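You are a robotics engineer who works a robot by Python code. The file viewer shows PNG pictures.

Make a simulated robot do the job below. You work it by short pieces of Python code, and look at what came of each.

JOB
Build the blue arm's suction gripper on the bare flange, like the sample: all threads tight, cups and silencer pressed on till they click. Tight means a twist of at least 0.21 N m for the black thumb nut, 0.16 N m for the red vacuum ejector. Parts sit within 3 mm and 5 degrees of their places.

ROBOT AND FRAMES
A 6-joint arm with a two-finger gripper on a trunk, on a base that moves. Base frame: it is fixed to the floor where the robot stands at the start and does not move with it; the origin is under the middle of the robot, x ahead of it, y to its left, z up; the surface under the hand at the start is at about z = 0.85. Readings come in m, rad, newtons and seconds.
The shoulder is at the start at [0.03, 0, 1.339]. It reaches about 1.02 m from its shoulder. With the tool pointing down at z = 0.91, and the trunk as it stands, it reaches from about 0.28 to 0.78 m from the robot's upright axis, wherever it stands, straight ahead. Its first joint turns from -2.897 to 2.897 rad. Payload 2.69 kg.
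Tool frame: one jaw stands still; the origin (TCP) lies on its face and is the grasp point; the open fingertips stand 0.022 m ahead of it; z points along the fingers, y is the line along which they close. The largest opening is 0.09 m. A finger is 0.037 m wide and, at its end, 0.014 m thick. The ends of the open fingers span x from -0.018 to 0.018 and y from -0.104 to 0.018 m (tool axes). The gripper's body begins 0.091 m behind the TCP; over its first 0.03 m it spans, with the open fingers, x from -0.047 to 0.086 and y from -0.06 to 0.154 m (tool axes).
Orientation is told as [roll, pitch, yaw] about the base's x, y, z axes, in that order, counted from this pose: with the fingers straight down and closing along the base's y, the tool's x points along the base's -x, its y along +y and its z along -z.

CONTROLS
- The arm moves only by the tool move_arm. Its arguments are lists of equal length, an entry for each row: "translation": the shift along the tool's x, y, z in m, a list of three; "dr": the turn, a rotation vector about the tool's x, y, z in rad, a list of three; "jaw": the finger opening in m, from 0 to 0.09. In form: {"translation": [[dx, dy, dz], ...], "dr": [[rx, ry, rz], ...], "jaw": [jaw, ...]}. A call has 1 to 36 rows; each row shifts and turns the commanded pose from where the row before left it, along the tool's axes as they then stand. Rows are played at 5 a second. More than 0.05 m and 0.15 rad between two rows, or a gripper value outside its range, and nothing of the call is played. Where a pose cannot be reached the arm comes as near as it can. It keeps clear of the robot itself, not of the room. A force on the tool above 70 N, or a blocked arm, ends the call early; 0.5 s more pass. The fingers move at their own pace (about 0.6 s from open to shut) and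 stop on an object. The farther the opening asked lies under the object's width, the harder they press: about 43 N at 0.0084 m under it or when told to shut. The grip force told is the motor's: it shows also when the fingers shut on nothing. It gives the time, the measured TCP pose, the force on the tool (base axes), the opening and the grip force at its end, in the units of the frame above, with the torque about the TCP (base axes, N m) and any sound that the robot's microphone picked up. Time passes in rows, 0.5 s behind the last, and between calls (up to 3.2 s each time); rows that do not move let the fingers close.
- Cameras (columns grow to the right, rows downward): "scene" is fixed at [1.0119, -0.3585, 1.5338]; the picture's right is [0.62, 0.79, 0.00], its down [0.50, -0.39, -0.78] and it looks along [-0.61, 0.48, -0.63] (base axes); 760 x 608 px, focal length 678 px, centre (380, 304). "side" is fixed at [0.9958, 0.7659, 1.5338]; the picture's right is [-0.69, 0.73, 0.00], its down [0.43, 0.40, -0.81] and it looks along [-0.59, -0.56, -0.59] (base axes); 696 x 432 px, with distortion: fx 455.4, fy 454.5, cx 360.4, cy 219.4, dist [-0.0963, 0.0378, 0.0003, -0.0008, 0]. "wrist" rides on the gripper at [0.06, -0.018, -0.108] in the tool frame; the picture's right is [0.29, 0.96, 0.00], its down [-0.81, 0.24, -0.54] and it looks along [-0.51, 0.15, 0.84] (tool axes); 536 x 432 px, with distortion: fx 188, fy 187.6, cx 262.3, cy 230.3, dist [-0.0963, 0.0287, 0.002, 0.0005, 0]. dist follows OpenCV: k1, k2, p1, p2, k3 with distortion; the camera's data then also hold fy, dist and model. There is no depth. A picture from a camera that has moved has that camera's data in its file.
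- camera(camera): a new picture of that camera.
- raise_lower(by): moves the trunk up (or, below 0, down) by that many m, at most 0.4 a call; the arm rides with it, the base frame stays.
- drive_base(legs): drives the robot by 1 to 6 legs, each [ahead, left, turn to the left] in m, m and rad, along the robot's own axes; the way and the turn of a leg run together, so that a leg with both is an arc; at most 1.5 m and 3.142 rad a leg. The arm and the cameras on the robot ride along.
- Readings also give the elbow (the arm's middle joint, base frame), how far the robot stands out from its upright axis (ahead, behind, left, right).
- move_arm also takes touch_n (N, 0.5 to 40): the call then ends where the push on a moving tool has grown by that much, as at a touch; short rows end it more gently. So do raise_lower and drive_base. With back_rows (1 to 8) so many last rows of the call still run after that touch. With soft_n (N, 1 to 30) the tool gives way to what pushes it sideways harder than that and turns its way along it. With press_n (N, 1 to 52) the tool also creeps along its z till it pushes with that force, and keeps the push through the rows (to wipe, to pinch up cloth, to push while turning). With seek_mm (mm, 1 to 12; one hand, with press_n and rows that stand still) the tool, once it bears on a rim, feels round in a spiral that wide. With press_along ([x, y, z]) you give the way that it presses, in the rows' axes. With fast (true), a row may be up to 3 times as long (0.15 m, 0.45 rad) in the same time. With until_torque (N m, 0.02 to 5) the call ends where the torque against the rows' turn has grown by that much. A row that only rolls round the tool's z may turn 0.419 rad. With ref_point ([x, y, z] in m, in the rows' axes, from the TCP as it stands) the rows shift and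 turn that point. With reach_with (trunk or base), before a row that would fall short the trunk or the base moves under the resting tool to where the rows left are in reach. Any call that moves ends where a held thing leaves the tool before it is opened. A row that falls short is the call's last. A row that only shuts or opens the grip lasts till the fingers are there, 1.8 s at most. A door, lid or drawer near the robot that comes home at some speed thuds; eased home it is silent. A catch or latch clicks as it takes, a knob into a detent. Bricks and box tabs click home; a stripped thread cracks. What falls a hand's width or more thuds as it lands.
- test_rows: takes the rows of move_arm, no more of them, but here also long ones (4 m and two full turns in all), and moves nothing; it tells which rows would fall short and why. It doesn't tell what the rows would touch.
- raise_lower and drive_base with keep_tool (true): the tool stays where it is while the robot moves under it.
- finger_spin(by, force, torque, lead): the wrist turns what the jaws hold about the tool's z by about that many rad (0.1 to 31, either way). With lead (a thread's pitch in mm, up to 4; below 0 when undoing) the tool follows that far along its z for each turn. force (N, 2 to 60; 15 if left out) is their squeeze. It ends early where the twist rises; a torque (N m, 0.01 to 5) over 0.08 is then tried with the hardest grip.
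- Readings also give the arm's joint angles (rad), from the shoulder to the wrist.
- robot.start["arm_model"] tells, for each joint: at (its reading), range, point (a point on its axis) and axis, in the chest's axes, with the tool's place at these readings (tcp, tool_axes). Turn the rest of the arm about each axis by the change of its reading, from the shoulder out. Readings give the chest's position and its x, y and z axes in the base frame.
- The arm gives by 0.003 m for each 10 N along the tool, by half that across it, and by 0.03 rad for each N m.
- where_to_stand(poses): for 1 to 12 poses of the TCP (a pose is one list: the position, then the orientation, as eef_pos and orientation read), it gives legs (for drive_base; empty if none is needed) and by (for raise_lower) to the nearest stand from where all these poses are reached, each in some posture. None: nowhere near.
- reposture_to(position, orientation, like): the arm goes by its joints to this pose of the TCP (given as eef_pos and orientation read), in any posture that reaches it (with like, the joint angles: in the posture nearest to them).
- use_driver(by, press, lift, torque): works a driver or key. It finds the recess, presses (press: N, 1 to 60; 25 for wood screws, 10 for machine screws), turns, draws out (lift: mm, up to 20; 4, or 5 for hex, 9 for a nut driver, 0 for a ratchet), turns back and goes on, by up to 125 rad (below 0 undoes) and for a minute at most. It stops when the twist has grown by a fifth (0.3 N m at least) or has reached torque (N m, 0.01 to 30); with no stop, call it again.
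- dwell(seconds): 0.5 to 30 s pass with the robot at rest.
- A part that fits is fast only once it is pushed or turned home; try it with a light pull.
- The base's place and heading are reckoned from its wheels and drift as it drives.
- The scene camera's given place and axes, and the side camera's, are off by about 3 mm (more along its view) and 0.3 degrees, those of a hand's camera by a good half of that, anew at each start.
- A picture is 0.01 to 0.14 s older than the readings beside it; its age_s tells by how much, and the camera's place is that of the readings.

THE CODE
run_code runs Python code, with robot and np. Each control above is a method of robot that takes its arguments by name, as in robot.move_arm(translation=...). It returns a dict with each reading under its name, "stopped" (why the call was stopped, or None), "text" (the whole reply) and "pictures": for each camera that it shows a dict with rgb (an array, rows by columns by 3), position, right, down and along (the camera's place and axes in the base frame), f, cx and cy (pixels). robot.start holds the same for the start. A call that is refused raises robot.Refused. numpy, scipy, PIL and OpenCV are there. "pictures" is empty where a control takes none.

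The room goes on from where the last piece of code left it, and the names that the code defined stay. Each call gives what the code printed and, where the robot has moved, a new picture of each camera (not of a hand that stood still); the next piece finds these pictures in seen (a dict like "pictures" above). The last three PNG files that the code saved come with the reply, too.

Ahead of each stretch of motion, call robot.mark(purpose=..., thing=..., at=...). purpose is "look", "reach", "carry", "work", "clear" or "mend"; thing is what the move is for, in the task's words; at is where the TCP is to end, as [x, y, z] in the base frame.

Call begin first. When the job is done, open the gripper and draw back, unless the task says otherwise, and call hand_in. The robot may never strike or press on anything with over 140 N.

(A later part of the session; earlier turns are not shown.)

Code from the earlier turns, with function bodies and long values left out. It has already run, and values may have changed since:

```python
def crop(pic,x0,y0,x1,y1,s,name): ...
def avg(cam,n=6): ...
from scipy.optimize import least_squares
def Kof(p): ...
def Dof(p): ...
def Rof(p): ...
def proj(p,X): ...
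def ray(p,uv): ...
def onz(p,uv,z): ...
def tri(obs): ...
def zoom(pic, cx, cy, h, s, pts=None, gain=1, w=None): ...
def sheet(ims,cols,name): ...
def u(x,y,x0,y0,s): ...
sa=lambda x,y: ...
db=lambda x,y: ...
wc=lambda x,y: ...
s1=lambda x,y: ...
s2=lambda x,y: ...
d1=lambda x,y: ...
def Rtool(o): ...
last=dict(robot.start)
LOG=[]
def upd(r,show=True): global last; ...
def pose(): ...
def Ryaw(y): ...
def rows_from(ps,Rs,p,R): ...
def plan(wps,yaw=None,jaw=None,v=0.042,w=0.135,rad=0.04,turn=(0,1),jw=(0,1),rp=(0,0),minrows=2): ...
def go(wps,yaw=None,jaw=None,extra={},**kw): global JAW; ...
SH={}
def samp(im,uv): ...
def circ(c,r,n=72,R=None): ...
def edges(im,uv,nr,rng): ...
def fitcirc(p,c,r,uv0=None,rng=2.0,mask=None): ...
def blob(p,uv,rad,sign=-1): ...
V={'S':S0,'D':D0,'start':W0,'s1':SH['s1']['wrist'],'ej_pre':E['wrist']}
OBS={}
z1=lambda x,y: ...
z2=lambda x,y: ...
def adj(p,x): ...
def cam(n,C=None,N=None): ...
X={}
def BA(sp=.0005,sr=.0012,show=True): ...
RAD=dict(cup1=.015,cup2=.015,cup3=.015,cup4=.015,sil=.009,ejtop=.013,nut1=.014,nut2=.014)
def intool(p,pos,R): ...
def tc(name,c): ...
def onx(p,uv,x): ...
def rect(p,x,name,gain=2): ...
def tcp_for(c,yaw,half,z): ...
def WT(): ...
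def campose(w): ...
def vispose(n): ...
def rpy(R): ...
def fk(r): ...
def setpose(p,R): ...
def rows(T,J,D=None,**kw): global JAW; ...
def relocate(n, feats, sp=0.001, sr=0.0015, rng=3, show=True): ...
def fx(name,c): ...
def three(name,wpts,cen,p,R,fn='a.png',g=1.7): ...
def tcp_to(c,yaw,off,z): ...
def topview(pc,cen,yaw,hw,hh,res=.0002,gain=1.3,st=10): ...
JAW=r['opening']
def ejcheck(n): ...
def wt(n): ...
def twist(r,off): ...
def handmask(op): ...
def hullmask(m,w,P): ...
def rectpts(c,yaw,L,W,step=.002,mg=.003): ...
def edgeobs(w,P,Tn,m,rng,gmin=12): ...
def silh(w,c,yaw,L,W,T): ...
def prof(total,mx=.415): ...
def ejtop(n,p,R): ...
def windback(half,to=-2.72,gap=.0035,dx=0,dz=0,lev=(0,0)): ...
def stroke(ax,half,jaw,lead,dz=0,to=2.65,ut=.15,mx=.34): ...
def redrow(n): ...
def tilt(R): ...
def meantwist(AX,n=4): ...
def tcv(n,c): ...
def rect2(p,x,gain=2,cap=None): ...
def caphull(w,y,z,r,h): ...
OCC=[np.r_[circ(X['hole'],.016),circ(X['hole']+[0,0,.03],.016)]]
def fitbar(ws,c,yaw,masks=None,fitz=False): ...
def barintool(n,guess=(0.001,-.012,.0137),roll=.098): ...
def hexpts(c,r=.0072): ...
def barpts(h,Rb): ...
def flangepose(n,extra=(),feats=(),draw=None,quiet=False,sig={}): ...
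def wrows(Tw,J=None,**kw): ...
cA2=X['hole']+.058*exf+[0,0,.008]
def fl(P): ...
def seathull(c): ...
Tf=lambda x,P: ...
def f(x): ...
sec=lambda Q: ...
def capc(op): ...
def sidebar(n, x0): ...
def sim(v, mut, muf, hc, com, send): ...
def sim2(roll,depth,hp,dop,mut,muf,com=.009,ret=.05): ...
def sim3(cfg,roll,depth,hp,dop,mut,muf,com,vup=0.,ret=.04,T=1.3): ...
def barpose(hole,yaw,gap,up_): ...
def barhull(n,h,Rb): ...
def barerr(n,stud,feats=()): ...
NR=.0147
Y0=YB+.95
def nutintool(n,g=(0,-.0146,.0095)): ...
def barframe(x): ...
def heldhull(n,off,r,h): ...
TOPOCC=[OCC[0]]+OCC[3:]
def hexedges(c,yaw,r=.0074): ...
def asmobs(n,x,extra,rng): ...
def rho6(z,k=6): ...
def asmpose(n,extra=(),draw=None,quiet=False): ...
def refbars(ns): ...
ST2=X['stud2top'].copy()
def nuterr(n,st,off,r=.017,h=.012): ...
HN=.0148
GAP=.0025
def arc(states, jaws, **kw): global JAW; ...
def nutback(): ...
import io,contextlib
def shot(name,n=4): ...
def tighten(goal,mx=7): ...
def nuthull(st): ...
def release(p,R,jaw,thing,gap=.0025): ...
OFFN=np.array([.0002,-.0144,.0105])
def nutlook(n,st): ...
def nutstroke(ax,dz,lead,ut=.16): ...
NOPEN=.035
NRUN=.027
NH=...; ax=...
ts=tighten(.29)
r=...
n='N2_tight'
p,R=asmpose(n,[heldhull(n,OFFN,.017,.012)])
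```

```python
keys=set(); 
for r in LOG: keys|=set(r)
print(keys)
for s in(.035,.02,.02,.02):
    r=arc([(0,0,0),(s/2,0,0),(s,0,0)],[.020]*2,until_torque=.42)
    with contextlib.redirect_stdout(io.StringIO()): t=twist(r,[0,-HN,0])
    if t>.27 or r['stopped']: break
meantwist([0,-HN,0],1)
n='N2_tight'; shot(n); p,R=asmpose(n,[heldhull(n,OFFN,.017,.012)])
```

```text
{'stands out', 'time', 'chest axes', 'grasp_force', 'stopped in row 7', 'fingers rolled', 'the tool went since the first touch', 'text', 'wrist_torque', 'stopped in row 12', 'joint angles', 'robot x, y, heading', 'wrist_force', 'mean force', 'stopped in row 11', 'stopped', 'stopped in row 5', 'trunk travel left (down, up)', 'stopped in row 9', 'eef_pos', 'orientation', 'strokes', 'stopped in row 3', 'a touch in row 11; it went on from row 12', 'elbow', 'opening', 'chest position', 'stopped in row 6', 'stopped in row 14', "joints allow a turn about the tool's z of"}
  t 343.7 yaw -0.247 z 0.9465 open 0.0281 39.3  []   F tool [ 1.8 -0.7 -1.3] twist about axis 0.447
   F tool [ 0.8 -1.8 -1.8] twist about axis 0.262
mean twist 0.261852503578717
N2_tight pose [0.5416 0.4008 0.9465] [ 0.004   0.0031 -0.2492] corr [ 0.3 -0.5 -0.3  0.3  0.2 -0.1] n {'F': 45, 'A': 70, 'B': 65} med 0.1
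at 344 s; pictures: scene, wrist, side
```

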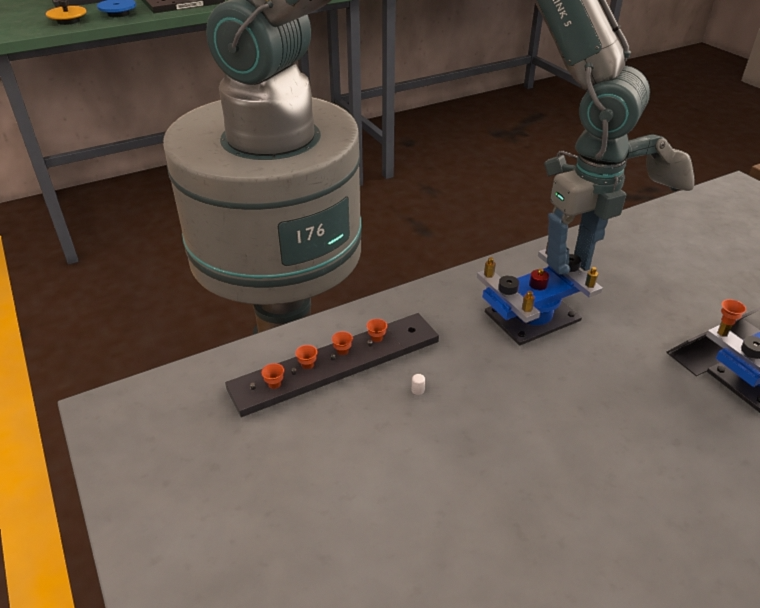

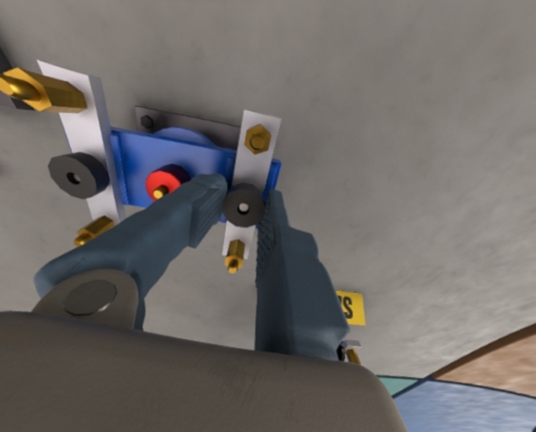

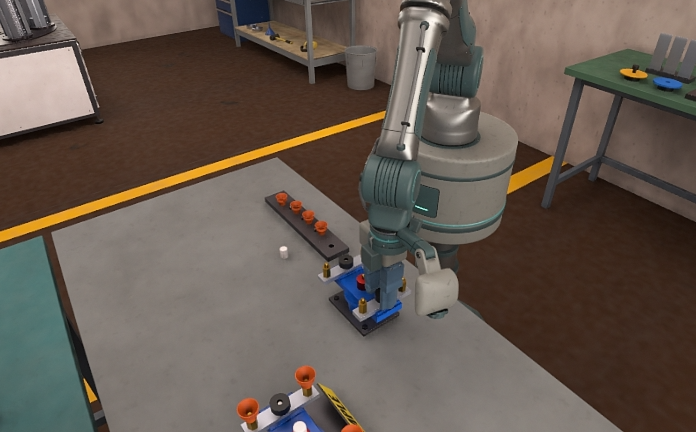

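```python
OCC.append(nuthull(ST2)); TOPOCC.append(nuthull(ST2))
q=release(p,R,.034,'second black thumb nut')
SR=.009; tgt=tcp_for(X['sil'],Y0,SR+.004,.906)
robot.mark(purpose='reach',thing='silencer',at=tgt.tolist())
go([[q[0],q[1],1.01],[tgt[0],tgt[1],.99],tgt],yaw=Y0,jaw=.026,jw=(.25,1),turn=(.12,.9),rad=.04,v=.042)
n='S_pre'; d=shot(n); V[n]=d['wrist']; RAD['sil']=.0087; p,R=relocate(n,['sil'])
h=(X['sil']-p)@R; print('sil in tool',h,tilt(R))
three(n,circ(X['sil'],SR,12),X['sil'],p,R,g=1.)
Sx,D=fx(n,'scene'),fx(n,'side')
sheet([zoom(Sx,542,285,55,6,None,1.3,w=65),zoom(D,365,290,45,7,None,1.3,w=52)],2,'b.png')
```

```text
time: 345.3 | eef_pos: [0.5419, 0.4032, 0.9457] | orientation: [0.003, 0.003, -0.261] | wrist_force: [-0.5, 0.0, -0.2] | wrist_torque: [0.02, -0.01, 0.01] | opening: 0.034 | grasp_force: 0.1 | joint angles: [-0.422, 0.735, 0.0, 1.768, 0.005, 0.637, 0.677] | joints allow a turn about the tool's z of: [2.269, -3.665]
time: 348.9 | eef_pos: [0.5239, 0.0941, 0.9056] | orientation: [-0.002, -0.003, 0.767] | wrist_force: [-0.4, 0.2, 0.4] | wrist_torque: [-0.04, 0.01, 0.0] | opening: 0.0258 | grasp_force: 0.2 | joint angles: [0.157, 0.721, 0.0, 1.979, 0.007, 0.435, -0.934] | joints allow a turn about the tool's z of: [3.84, -2.094]
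   rows 13 err mm [-2.2682 -1.9479 -0.4   ]
   sil [246.1 199.7] [ 0.45 -0.2 ] 8.93 0.13
S_pre vis [0.5234 0.0938 0.9059] [-0.0026 -0.0047  0.7679] corr [-0.3  0.2 -0.   0.1  0.1  0. ] res [-0.  0.]
sil in tool [-0.0035 -0.0132  0.0356] [ 0.0014 -0.0052]
at 349 s; pictures: scene, wrist, side, a.png, b.png
```

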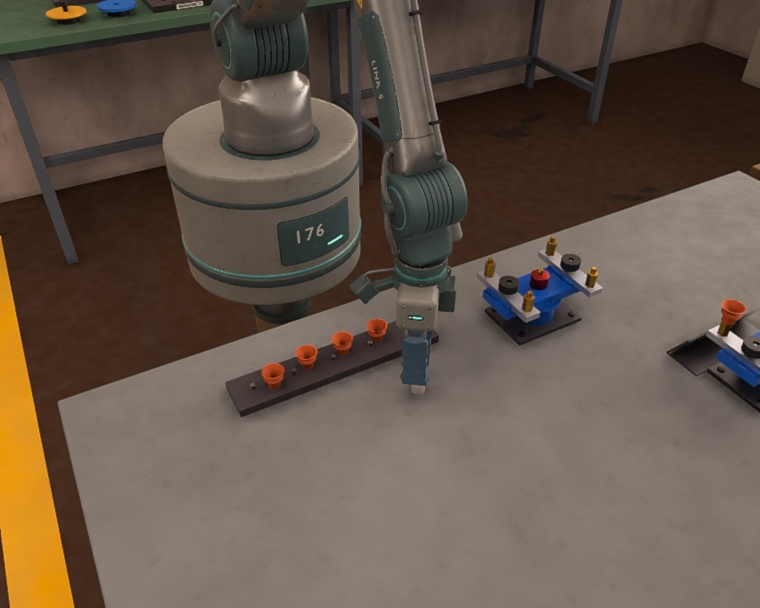

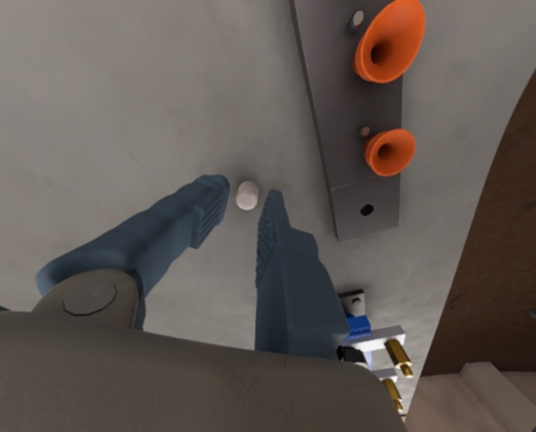

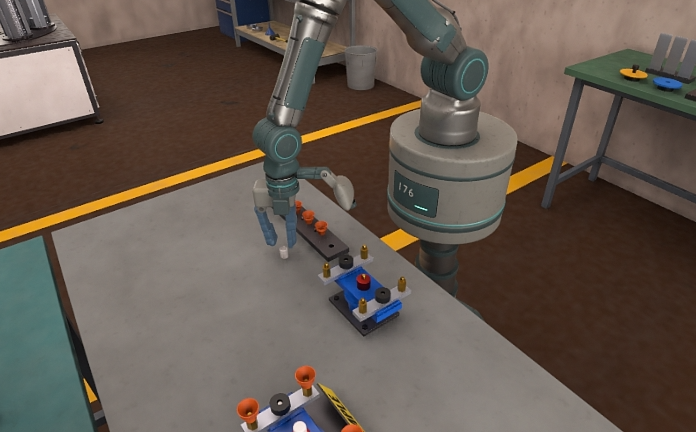

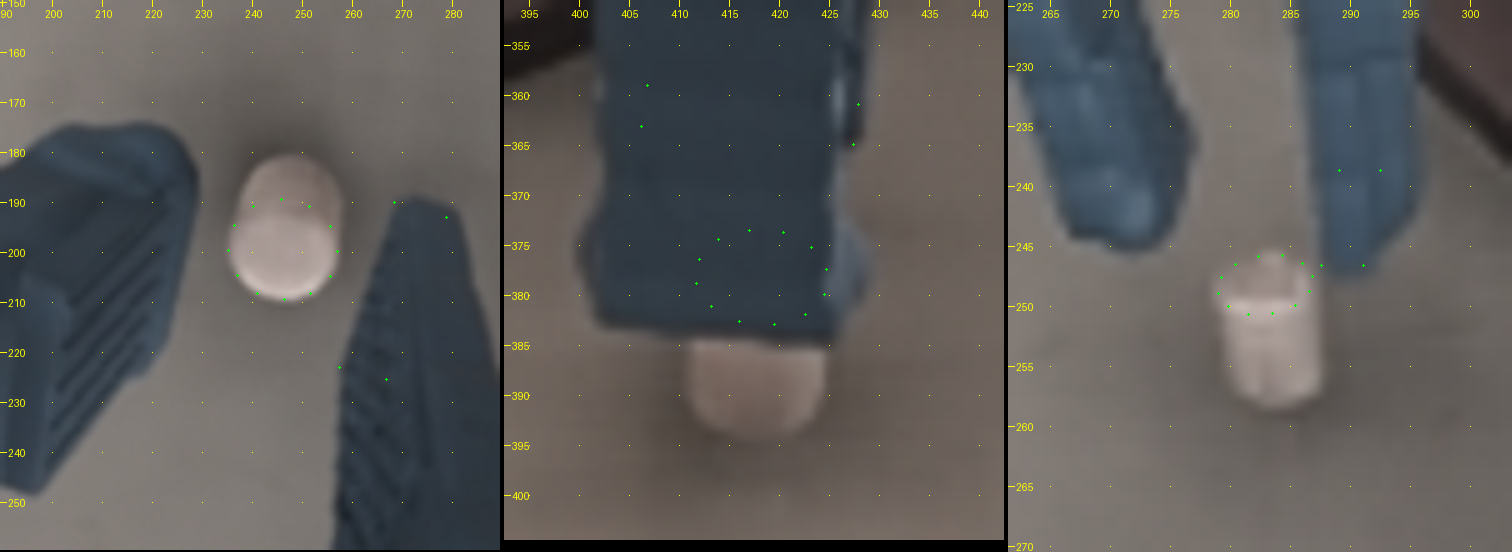

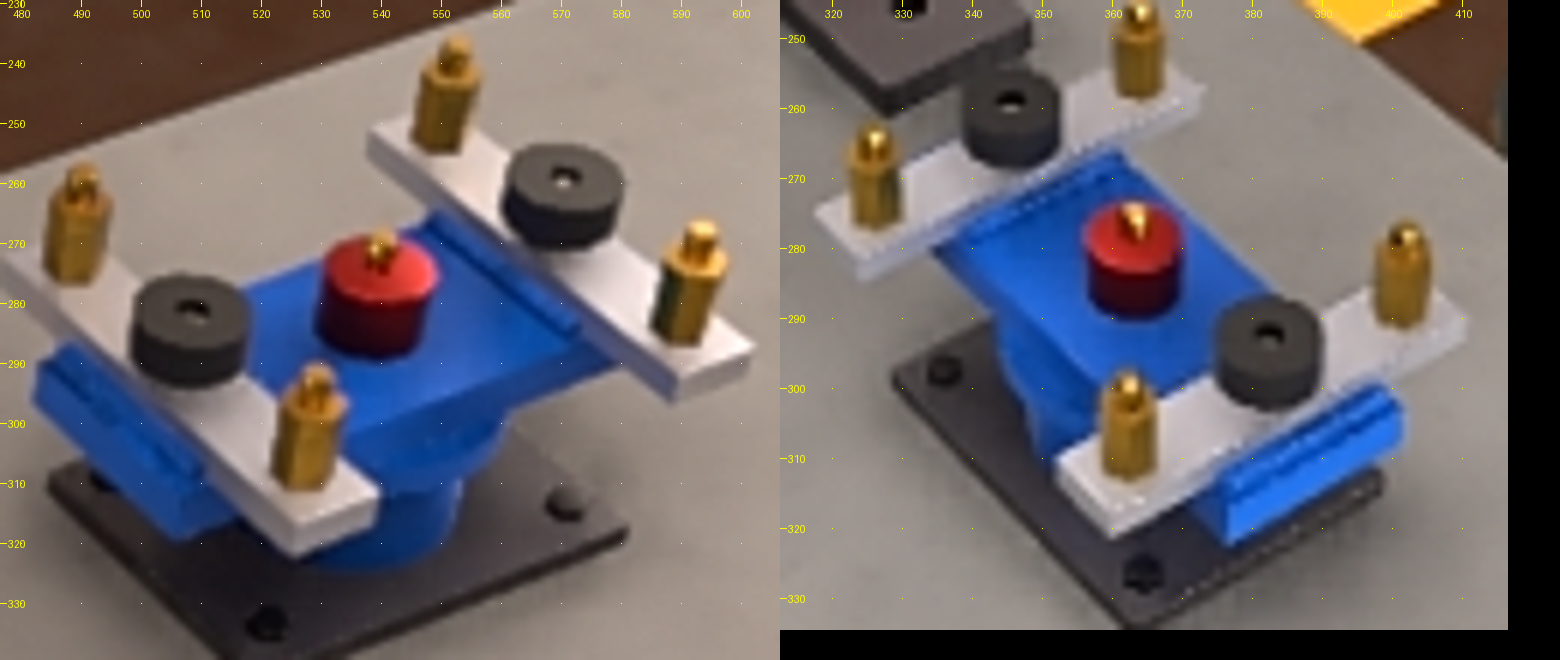

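```python
print(p,rpy(R),h,JAW)
print(X)
```

```text
[0.5234 0.0938 0.9059] [-0.0026 -0.0047  0.7679] [-0.0035 -0.0132  0.0356] 0.026
{'barA_f': array([ 0.6194, -0.0325,  0.887 ]), 'barA_n': array([ 0.5287, -0.0161,  0.887 ]), 'barAhole': array([ 0.5753, -0.0245,  0.8574]), 'barB_l': array([ 0.614 , -0.1192,  0.887 ]), 'barB_r': array([ 0.5966, -0.2095,  0.887 ]), 'barBhole': array([ 0.6065, -0.1652,  0.8574]), 'cup1': array([ 0.4141, -0.0686,  0.8866]), 'cup2': array([ 0.4119, -0.0133,  0.8866]), 'cup3': array([0.4197, 0.0422, 0.8867]), 'cup4': array([0.4281, 0.0984, 0.8868]), 'ej': array([0.4456, 0.1507, 0.8897]), 'hole': array([0.5274, 0.3299, 0.9096]), 'nut1': array([0.5068, 0.5221, 0.8656]), 'nut2': array([0.5034, 0.618 , 0.8656]), 'sil': array([0.5353, 0.0868, 0.8704]), 'stud1bot': array([0.5187, 0.2728, 0.9095]), 'stud1top': array([0.5175, 0.2725, 0.9337]), 'stud2bot': array([0.5381, 0.3874, 0.9095]), 'stud2top': array([0.5372, 0.3871, 0.9337]), 'ejtop': array([0.4457, 0.1509, 0.8812]), 'ejseat': array([0.5274, 0.3299, 0.9296]), 'ejnip': array([0.5274, 0.3299, 0.9396]), 'nipAn': array([0.4924, 0.3956, 0.9496]), 'nipAf': array([0.583 , 0.3792, 0.9496]), 'nipBn': array([0.4724, 0.2795, 0.9496]), 'nipBf': array([0.563 , 0.2639, 0.9496])}
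at 349 s; pictures: none, as the robot has not moved
```

```python
from PIL import Image
Image.fromarray(SH['S_pre']['wrist']['rgb'].astype(np.uint8)).resize((1072,864)).save('w.png')
Image.fromarray(SH['S_pre']['scene']['rgb'].astype(np.uint8)).save('s.png')
Image.fromarray(SH['S_pre']['side']['rgb'].astype(np.uint8)).save('d.png')
```

```text
at 349 s; pictures: w.png, s.png, d.png
```

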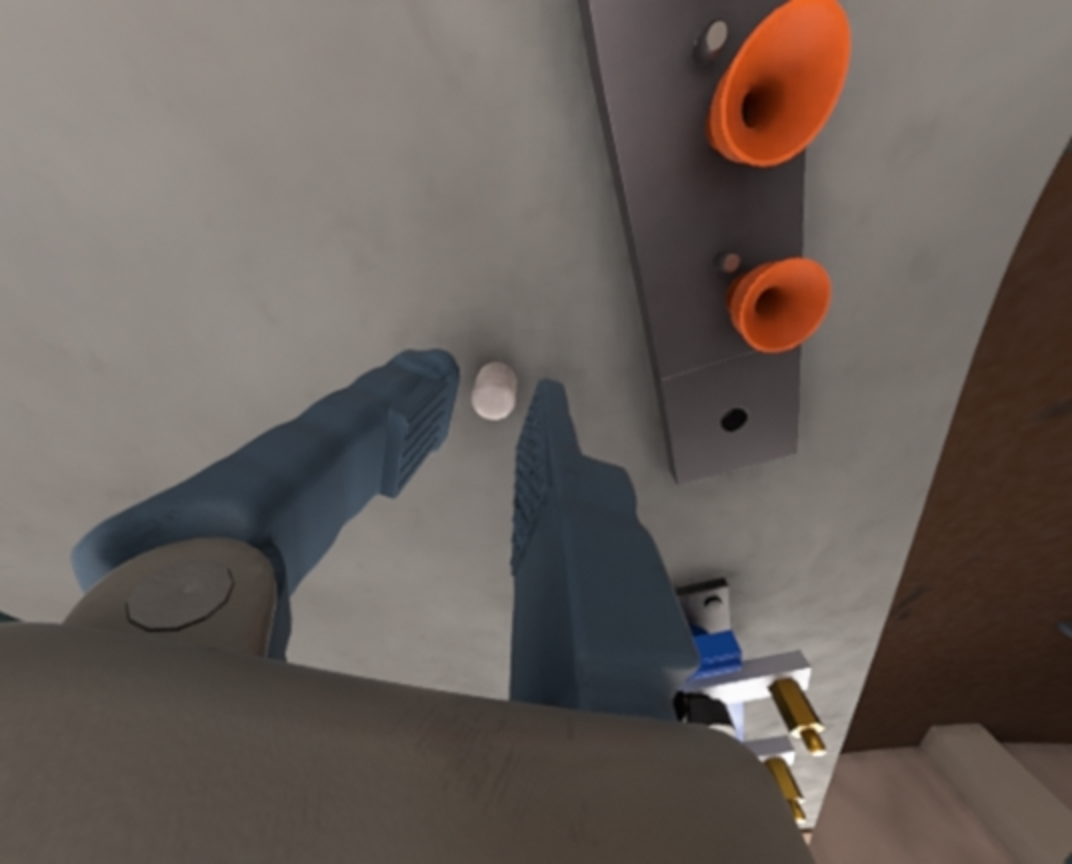

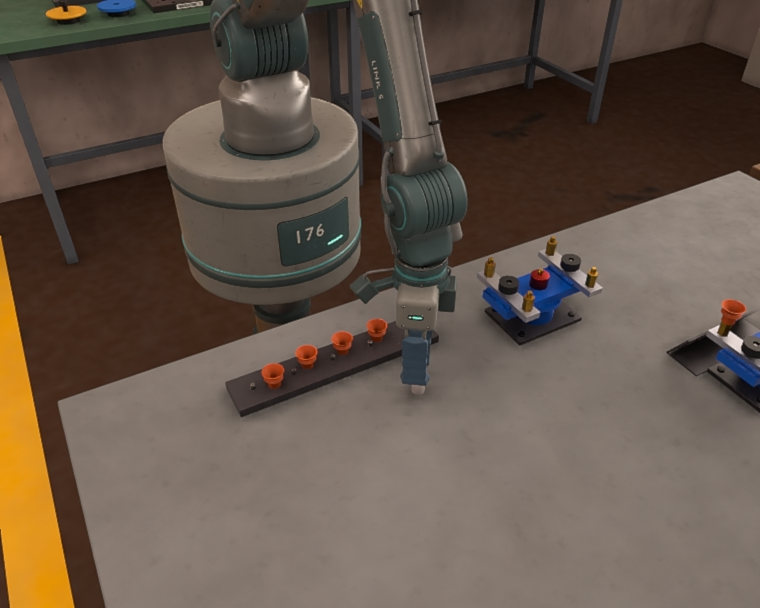

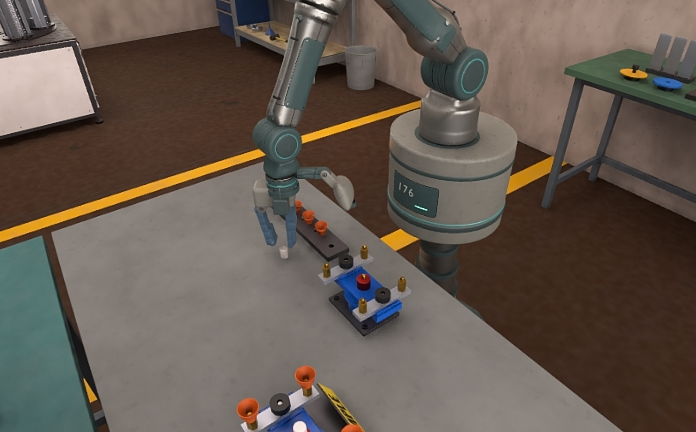

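```python
setpose(p,R)
sil=p+R@h
q=sil-Ryaw(Y0)@np.array([0,-.0113,.006])
robot.mark(purpose='reach',thing='silencer',at=q.tolist())
go([q+[0,0,.021],q],yaw=Y0,v=.014,rad=.005)
shot('S_at'); V['S_at']=SH['S_at']['wrist']
p,R=relocate('S_at',['cup4','sil'])
h=(X['sil']-p)@R; print(h)
three('S_at',np.r_[circ(X['sil'],.009,12)],X['sil'],p,R,g=1.3)
```

```text
time: 350.3 | eef_pos: [0.5256, 0.0945, 0.8754] | orientation: [0.001, -0.004, 0.777] | wrist_force: [0.3, -0.3, 0.5] | wrist_torque: [0.04, 0.0, 0.01] | opening: 0.0258 | grasp_force: 0.0 | joint angles: [0.155, 0.789, 0.0, 1.958, 0.009, 0.391, -0.942] | joints allow a turn about the tool's z of: [3.84, -2.094]
   rows 5 err mm [-1.7643 -0.3399 -1.0016]
   cup4 [427.7 161.3] [-1.86  0.54] 14.99 0.11
   sil [244.2 214.2] [-1.04 -0.01] 8.43 0.37
S_at vis [0.5255 0.095  0.8761] [ 0.0004 -0.0006  0.778 ] corr [ 0.7 -0.1 -0.4  0.1 -0.3  0.5] res [-0.  -0.1  0.1  0.1]
[-0.0013 -0.0127  0.0057]
at 350 s; pictures: scene, wrist, side, a.png
```

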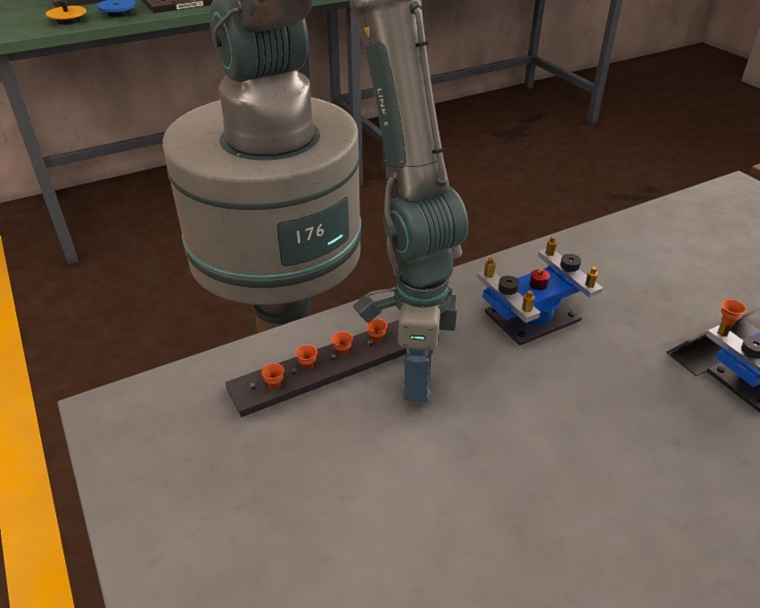

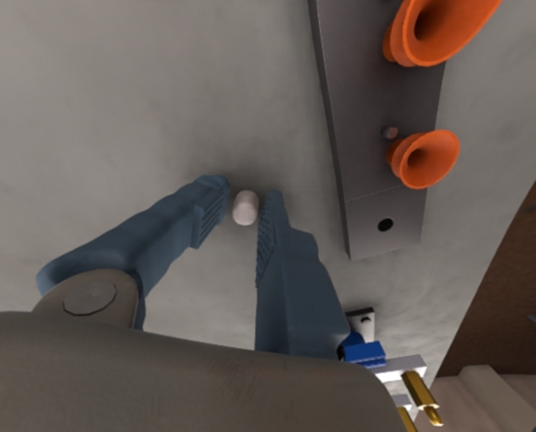

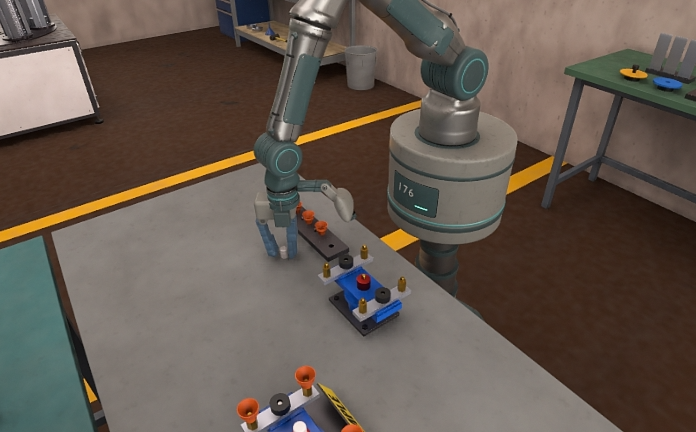

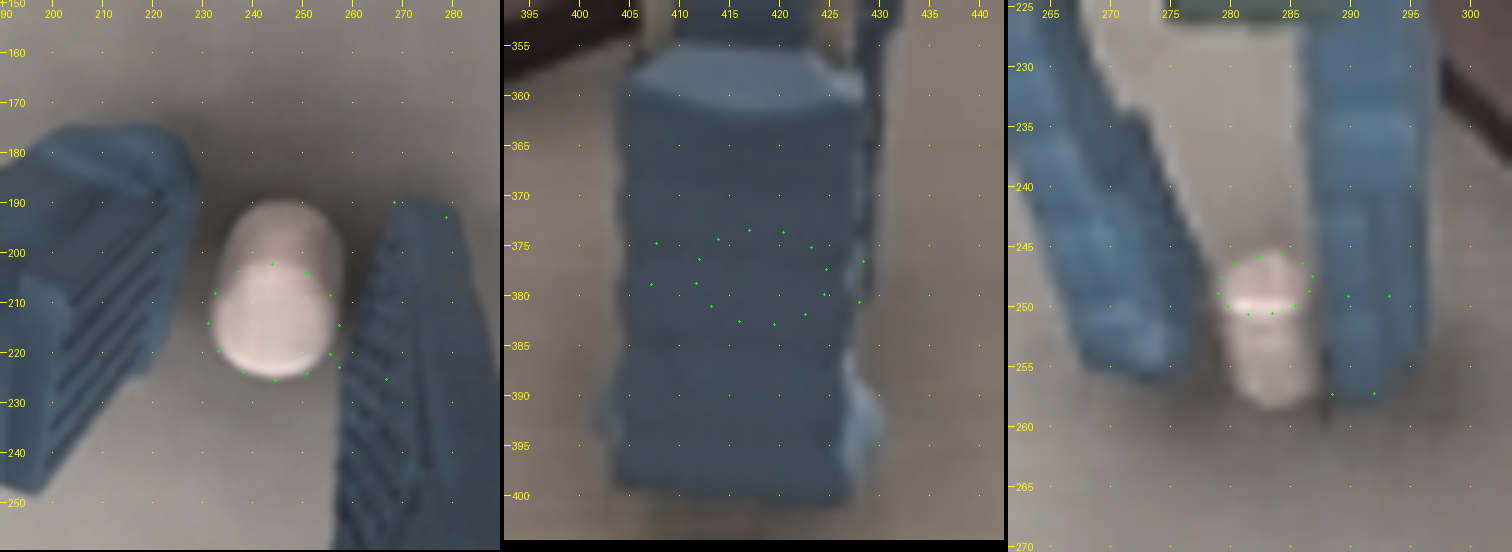

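```python
d=np.array([-.001,-.003,.0005])
robot.mark(purpose='reach',thing='silencer',at=(p+R@d).tolist())
rows([d,[0,0,0],[0,0,0],[0,0,0]],[.026,.026,.018,.008])
shot('S_grip'); V['S_grip']=SH['S_grip']['wrist']
p,R=relocate('S_grip',['cup4'])
h=(X['sil']-p)@R; print(h)
three('S_grip',np.r_[circ(X['sil'],.009,12),circ(X['sil']-[0,0,.023],.009,12)],X['sil'],p,R,g=1.3)
```

```text
time: 351.7 | eef_pos: [0.5291, 0.0947, 0.8761] | orientation: [0.004, 0.007, 0.777] | wrist_force: [-1.1, -0.5, 0.8] | mean force: [-0.12, -0.06, 0.24] | wrist_torque: [-0.05, 0.0, 0.03] | opening: 0.0156 | grasp_force: 31.2 | joint angles: [0.154, 0.796, 0.0, 1.943, -0.005, 0.407, -0.929] | joints allow a turn about the tool's z of: [3.84, -2.094]
   cup4 [434.2 160.6] [-1.39  1.22] 14.87 0.1
S_grip vis [0.5285 0.0938 0.8754] [0.0015 0.0054 0.7781] corr [ 0.3 -0.4 -0.5 -0.1 -0.2  0.1] res [ 0. -0.]
[ 0.     -0.0098  0.005 ]
at 352 s; pictures: scene, wrist, side, a.png
```

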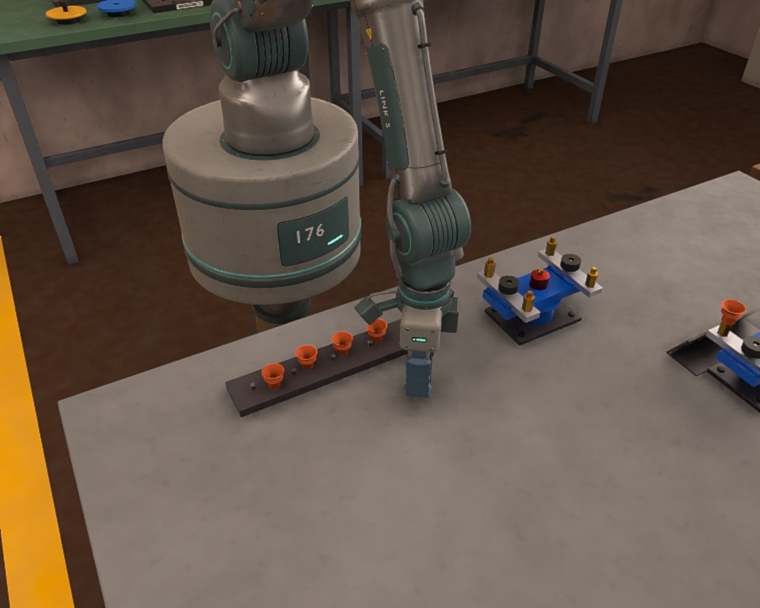

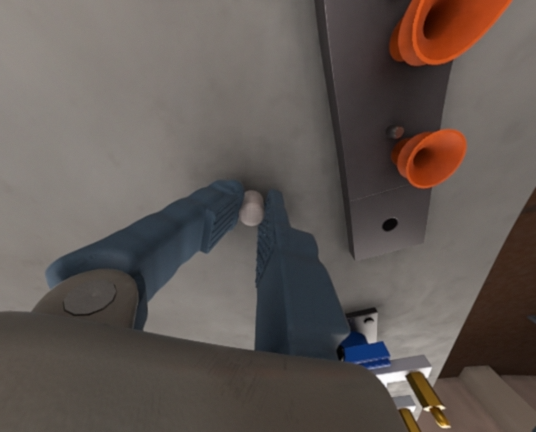

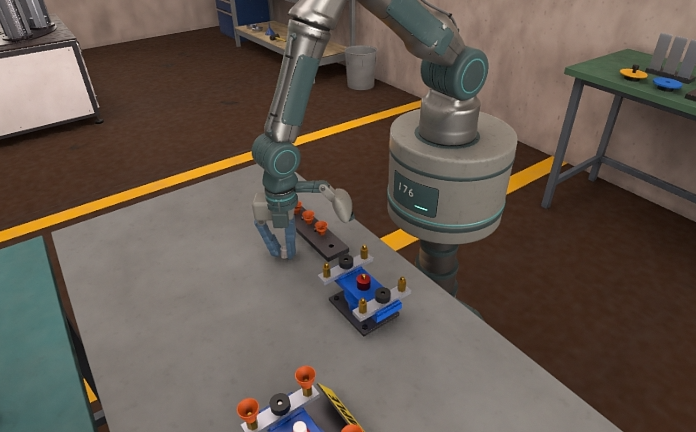

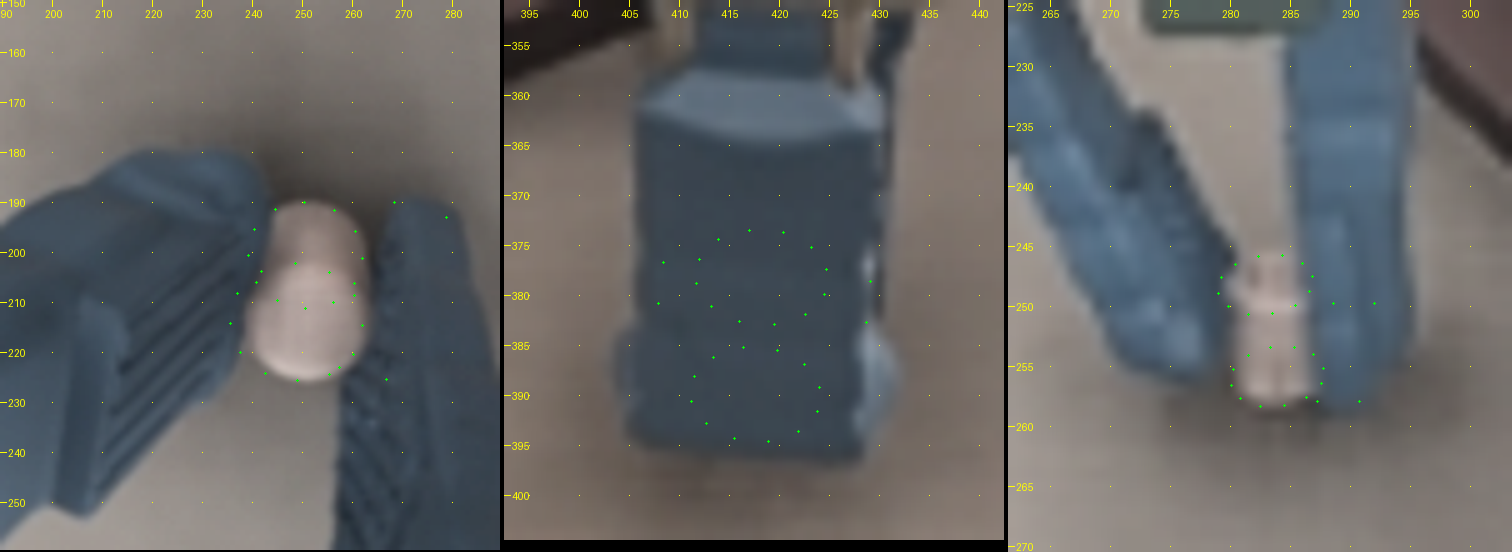

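```python
def arcfit(w,c,r,sel,rng=2.,free_r=False):
    c=np.array(c,float); 
    for rg in (rng,1.2,1.):
        P=circ(c,r,72); uv=proj(w,P); t=np.roll(uv,-1,0)-np.roll(uv,1,0); nr=np.c_[t[:,1],-t[:,0]]; nr/=np.linalg.norm(nr,axis=1)[:,None]
        if ((uv-uv.mean(0))*nr).sum()<0: nr=-nr
        m=sel(nr); d,g=edges(w['rgb'],uv[m],nr[m],rg); q=uv[m]+nr[m]*d[:,None]
        f=lambda x:np.r_[((proj(w,circ(c+[x[0],x[1],0],r+x[2],72)[m])-q)*nr[m]).sum(1),x[2]*(1 if free_r else 1e6)]
        s=least_squares(f,np.zeros(3),x_scale=1e-3,loss='soft_l1',f_scale=.3); c=c+[s.x[0],s.x[1],0]; r=r+s.x[2]
    return c,r,np.median(abs(s.fun))
for n,c0 in (('S_pre',[-.0035,-.0132,.0356]),('S_at',[-.0013,-.0127,.0057]),('S_grip',[0,-.0088,.005])):
    w=wt(n); c0=np.array(c0)
    for fr in (False,True):
        print(n,fr,'top',arcfit(w,c0,.0087,lambda nr:nr[:,1]>(.35 if n=='S_grip' else 0),free_r=fr),'bot',arcfit(w,c0+[0,0,.023],.0087,lambda nr:nr[:,1]<(-.6 if n=='S_grip' else 0),free_r=fr))
```

```text
S_pre False top (array([-0.0038, -0.0131,  0.0356]), np.float64(0.008700004179525832), np.float64(0.09579406184999747)) bot (array([-0.0033, -0.0134,  0.0586]), np.float64(0.008700005044031046), np.float64(0.10047642131997764))
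S_pre True top (array([-0.0036, -0.0132,  0.0356]), np.float64(0.008883524413875448), np.float64(0.09347980030258171)) bot (array([-0.0039, -0.0133,  0.0586]), np.float64(0.009197478834063915), np.float64(0.09942168098667864))
S_at False top (array([-0.0009, -0.013 ,  0.0057]), np.float64(0.008699990868156905), np.float64(0.10976215290353072)) bot (array([-0.0007, -0.0131,  0.0287]), np.float64(0.008700007101357491), np.float64(0.09550848702817458))
S_at True top (array([-0.0015, -0.0128,  0.0057]), np.float64(0.008208811560455954), np.float64(0.0924159824853992)) bot (array([-0.0013, -0.013 ,  0.0287]), np.float64(0.009240768522987428), np.float64(0.09913987841908015))
S_grip False top (array([ 0.0003, -0.0084,  0.005 ]), np.float64(0.008699996252503091), np.float64(0.12350526623318694)) bot (array([ 0.0005, -0.0092,  0.028 ]), np.float64(0.008699999366086956), np.float64(0.08110813869222558))
S_grip True top (array([-0.0005, -0.0082,  0.005 ]), np.float64(0.00801702391493473), np.float64(0.017736534941604737)) bot (array([ 0.0012, -0.0094,  0.028 ]), np.float64(0.00802131921426094), np.float64(0.12002723667674882))
at 352 s; pictures: none, as the robot has not moved
```

```python
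offS=np.array([0.0001,-.0089,.028])
setpose(p,R)
q=tcp_to(X['ejnip'],Y0,offS,X['ejnip'][2]+.028+.005)
robot.mark(purpose='carry',thing='silencer',at=q.tolist())
go([[p[0],p[1]+.005,.93],[q[0],.19,1.0],[q[0],q[1],1.0],q],yaw=Y0,jaw=.004,rad=.04)
def parterr(n,st,off,r,h,g=1.3):
    shot(n); p,R=asmpose(n,[heldhull(n,off-[0,0,h],r+.001,h)]); s=(st-p)@R; print('target in tool',s,'err',np.round((s-off)*1e3,1),'tilt',tilt(R))
    three(n,np.r_[circ(p+R@off,r,12),circ(st,.0035,8)],st+[0,0,.005],p,R,g=g); return s-off,p,R
e,p,R=parterr('S_hov',X['ejnip'],offS,.009,.023)
```

```text
time: 354.9 | eef_pos: [0.5202, 0.3378, 0.972] | orientation: [-0.001, -0.002, 0.776] | wrist_force: [0.4, -0.9, 0.0] | wrist_torque: [0.03, 0.03, -0.04] | opening: 0.0156 | grasp_force: 31.9 | joint angles: [-0.326, 0.613, 0.0, 1.923, 0.0, 0.6, -0.454] | joints allow a turn about the tool's z of: [3.491, -2.443]
   rows 10 err mm [-0.9777  1.5382 -0.5693]
S_hov pose [0.5207 0.3371 0.9719] [-0.0022 -0.0019  0.778 ] corr [ 0.7  0.6 -0.1  0.6 -0.2 -0.4] n {'F': 79, 'A': 39, 'B': 90} med 0.11
target in tool [ 0.0003 -0.0098  0.0324] err [ 0.2 -0.9  4.4] tilt [-0.0003 -0.0029]
at 355 s; pictures: scene, wrist, side, a.png
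```

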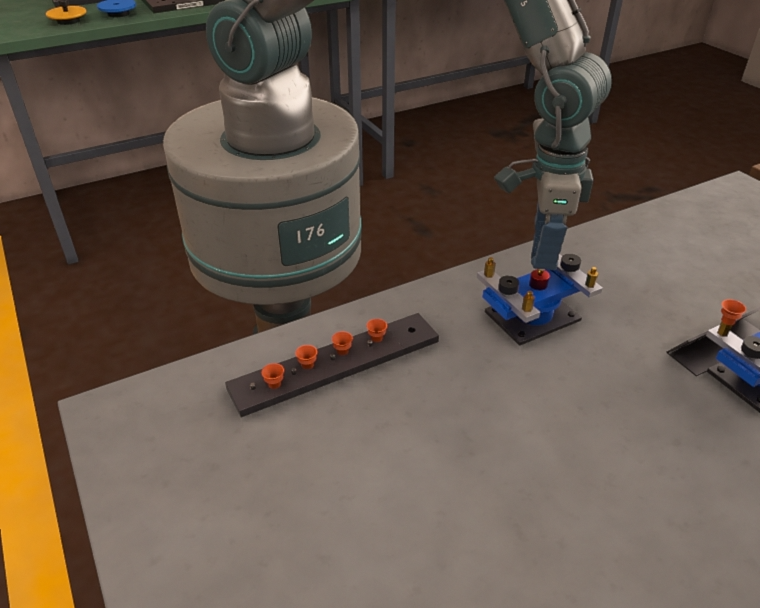

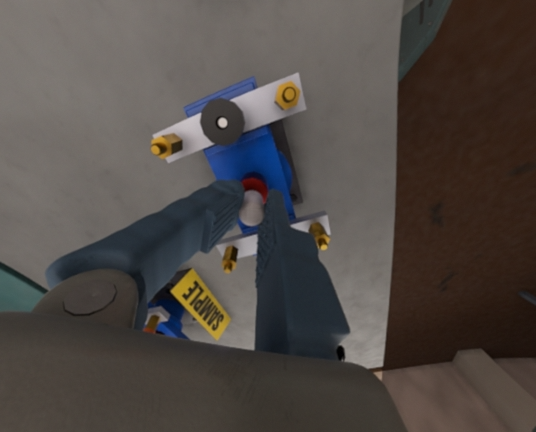

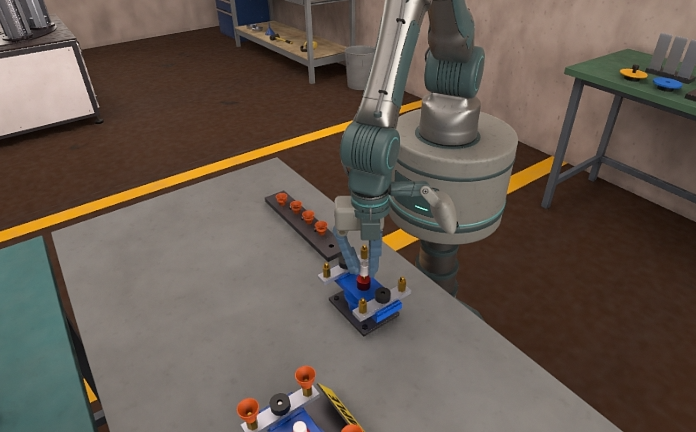

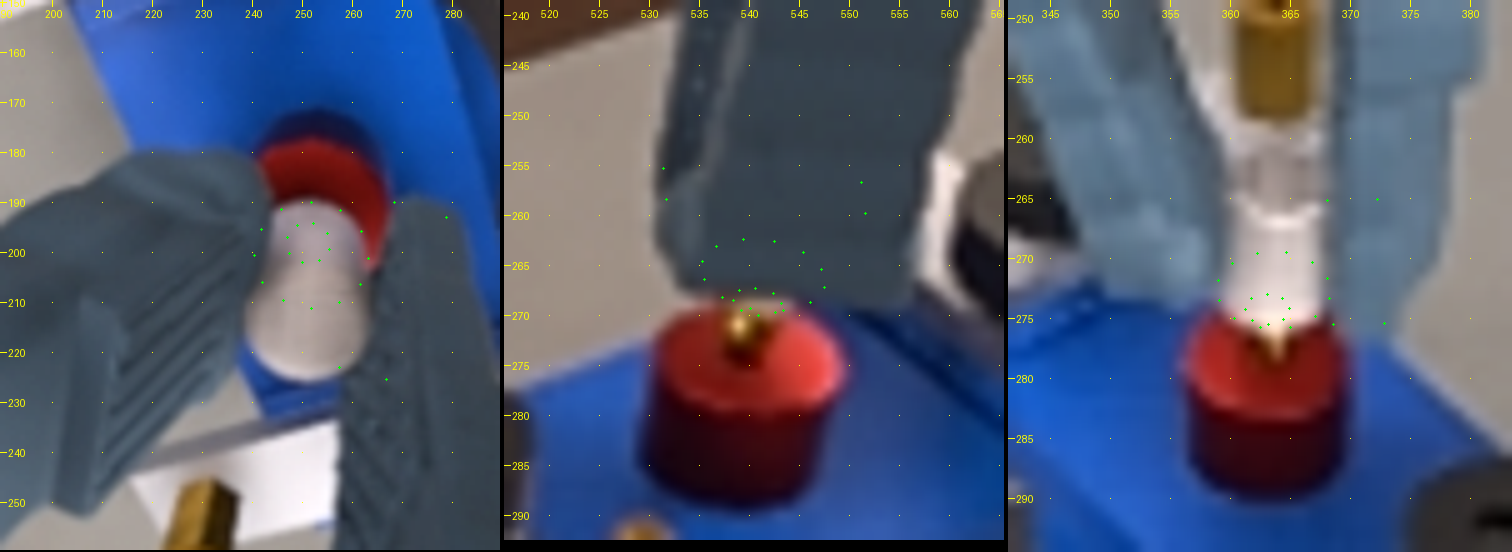

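```python
robot.mark(purpose='carry',thing='silencer',at=(p+R@[e[0],e[1],.0144]).tolist())
rows([[e[0]*.8,e[1]*.8,.0015],[0,0,.0015]]+[[0,0,.0019]]*6,JAW,touch_n=5)
e,p,R=parterr('S_t1',X['ejnip'],offS,.009,.023)
```

```text
time: 356.8 | eef_pos: [0.5211, 0.3363, 0.9591] | orientation: [0.001, -0.002, 0.777] | wrist_force: [-1.6, 1.0, 0.8] | wrist_torque: [-0.01, 0.0, -0.01] | opening: 0.0156 | grasp_force: 31.0 | joint angles: [-0.323, 0.639, 0.0, 1.923, 0.002, 0.574, -0.457] | joints allow a turn about the tool's z of: [3.491, -2.443]
S_t1 pose [0.5208 0.3359 0.9603] [-0.0022 -0.001   0.7781] corr [ 0.3  0.  -1.1  0.5 -0.1 -0.2] n {'F': 79, 'A': 35, 'B': 91} med 0.11
target in tool [-0.0004 -0.0088  0.0207] err [-0.5  0.1 -7.3] tilt [-0.0008 -0.0022]
at 357 s; pictures: scene, wrist, side, a.png
```

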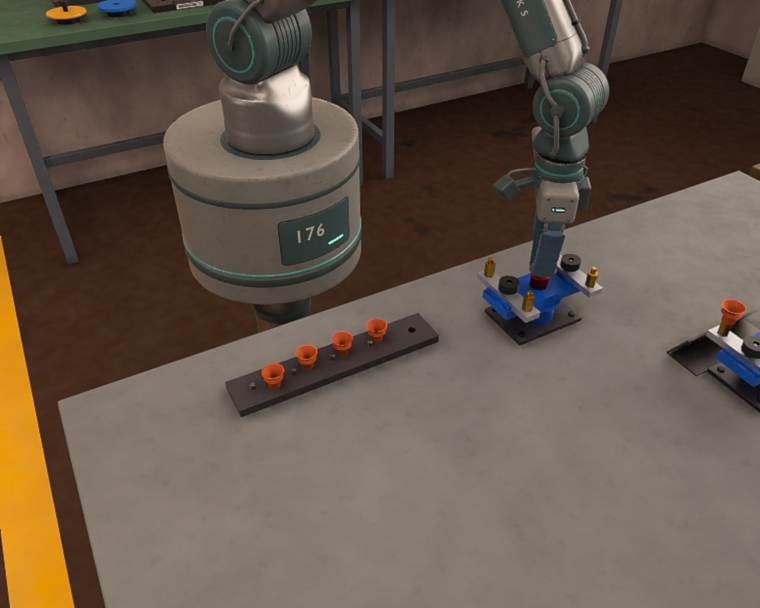

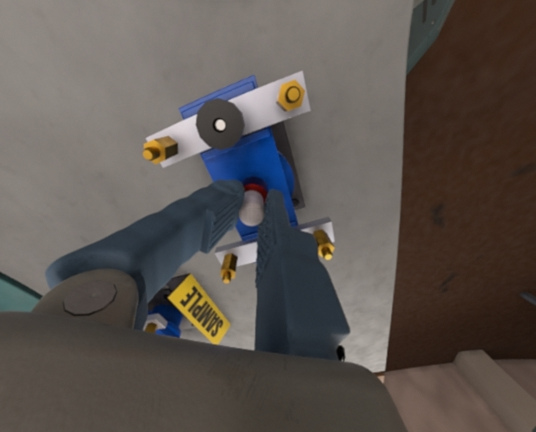

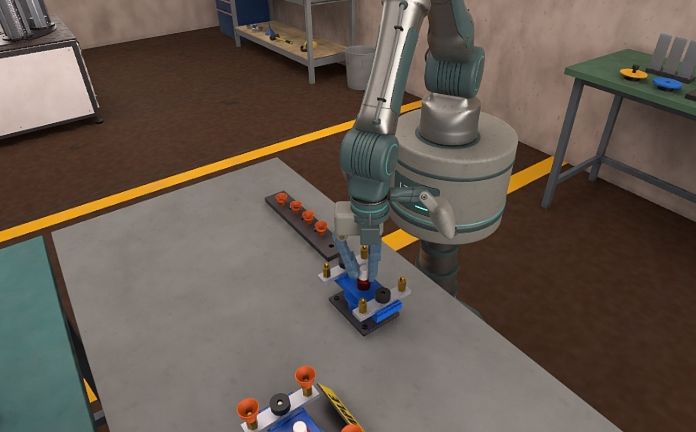

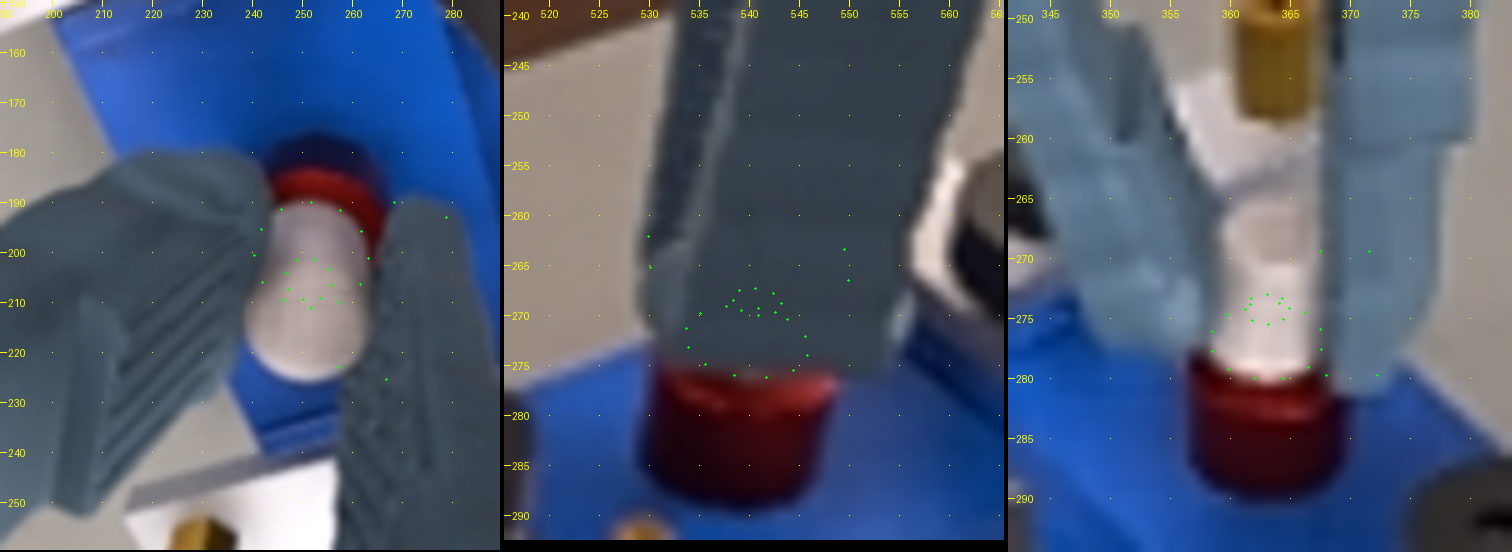

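```python
robot.mark(purpose='work',thing='silencer',at=(p+R@[0,0,.003]).tolist())
r=rows([[0,0,0]]*5,JAW,press_n=20)
e,p,R=parterr('S_p1',X['ejnip'],offS,.009,.023)
w=wt('S_p1'); print(arcfit(w,[0,-.0085,.005],.0087,lambda nr:nr[:,1]>.35)); w=wt('S_t1'); print(arcfit(w,[0,-.0085,.005],.0087,lambda nr:nr[:,1]>.35))
```

```text
time: 358.0 | eef_pos: [0.5199, 0.3364, 0.9569] | orientation: [0.0, -0.003, 0.777] | wrist_force: [-3.8, 2.8, 17.5] | mean force: [-2.73, 1.31, 15.66] | wrist_torque: [0.0, 0.07, -0.05] | opening: 0.0156 | grasp_force: 31.1 | joint angles: [-0.323, 0.648, 0.0, 1.918, 0.0, 0.571, -0.456] | joints allow a turn about the tool's z of: [3.491, -2.443] | heard: snap
S_p1 pose [0.521  0.3362 0.9577] [-0.0025 -0.004   0.7763] corr [ 0.2  0.2  0.3  0.5 -0.3  0.4] n {'F': 77, 'A': 35, 'B': 86} med 0.11
target in tool [-0.     -0.009   0.0181] err [-0.1 -0.1 -9.9] tilt [ 0.001  -0.0046]
(array([ 0.0001, -0.0085,  0.005 ]), np.float64(0.008699995585146867), np.float64(0.09950437535419107))
(array([ 0.0001, -0.0084,  0.005 ]), np.float64(0.008699995851293529), np.float64(0.1674579578741508))
at 358 s; pictures: scene, wrist, side, a.png
```

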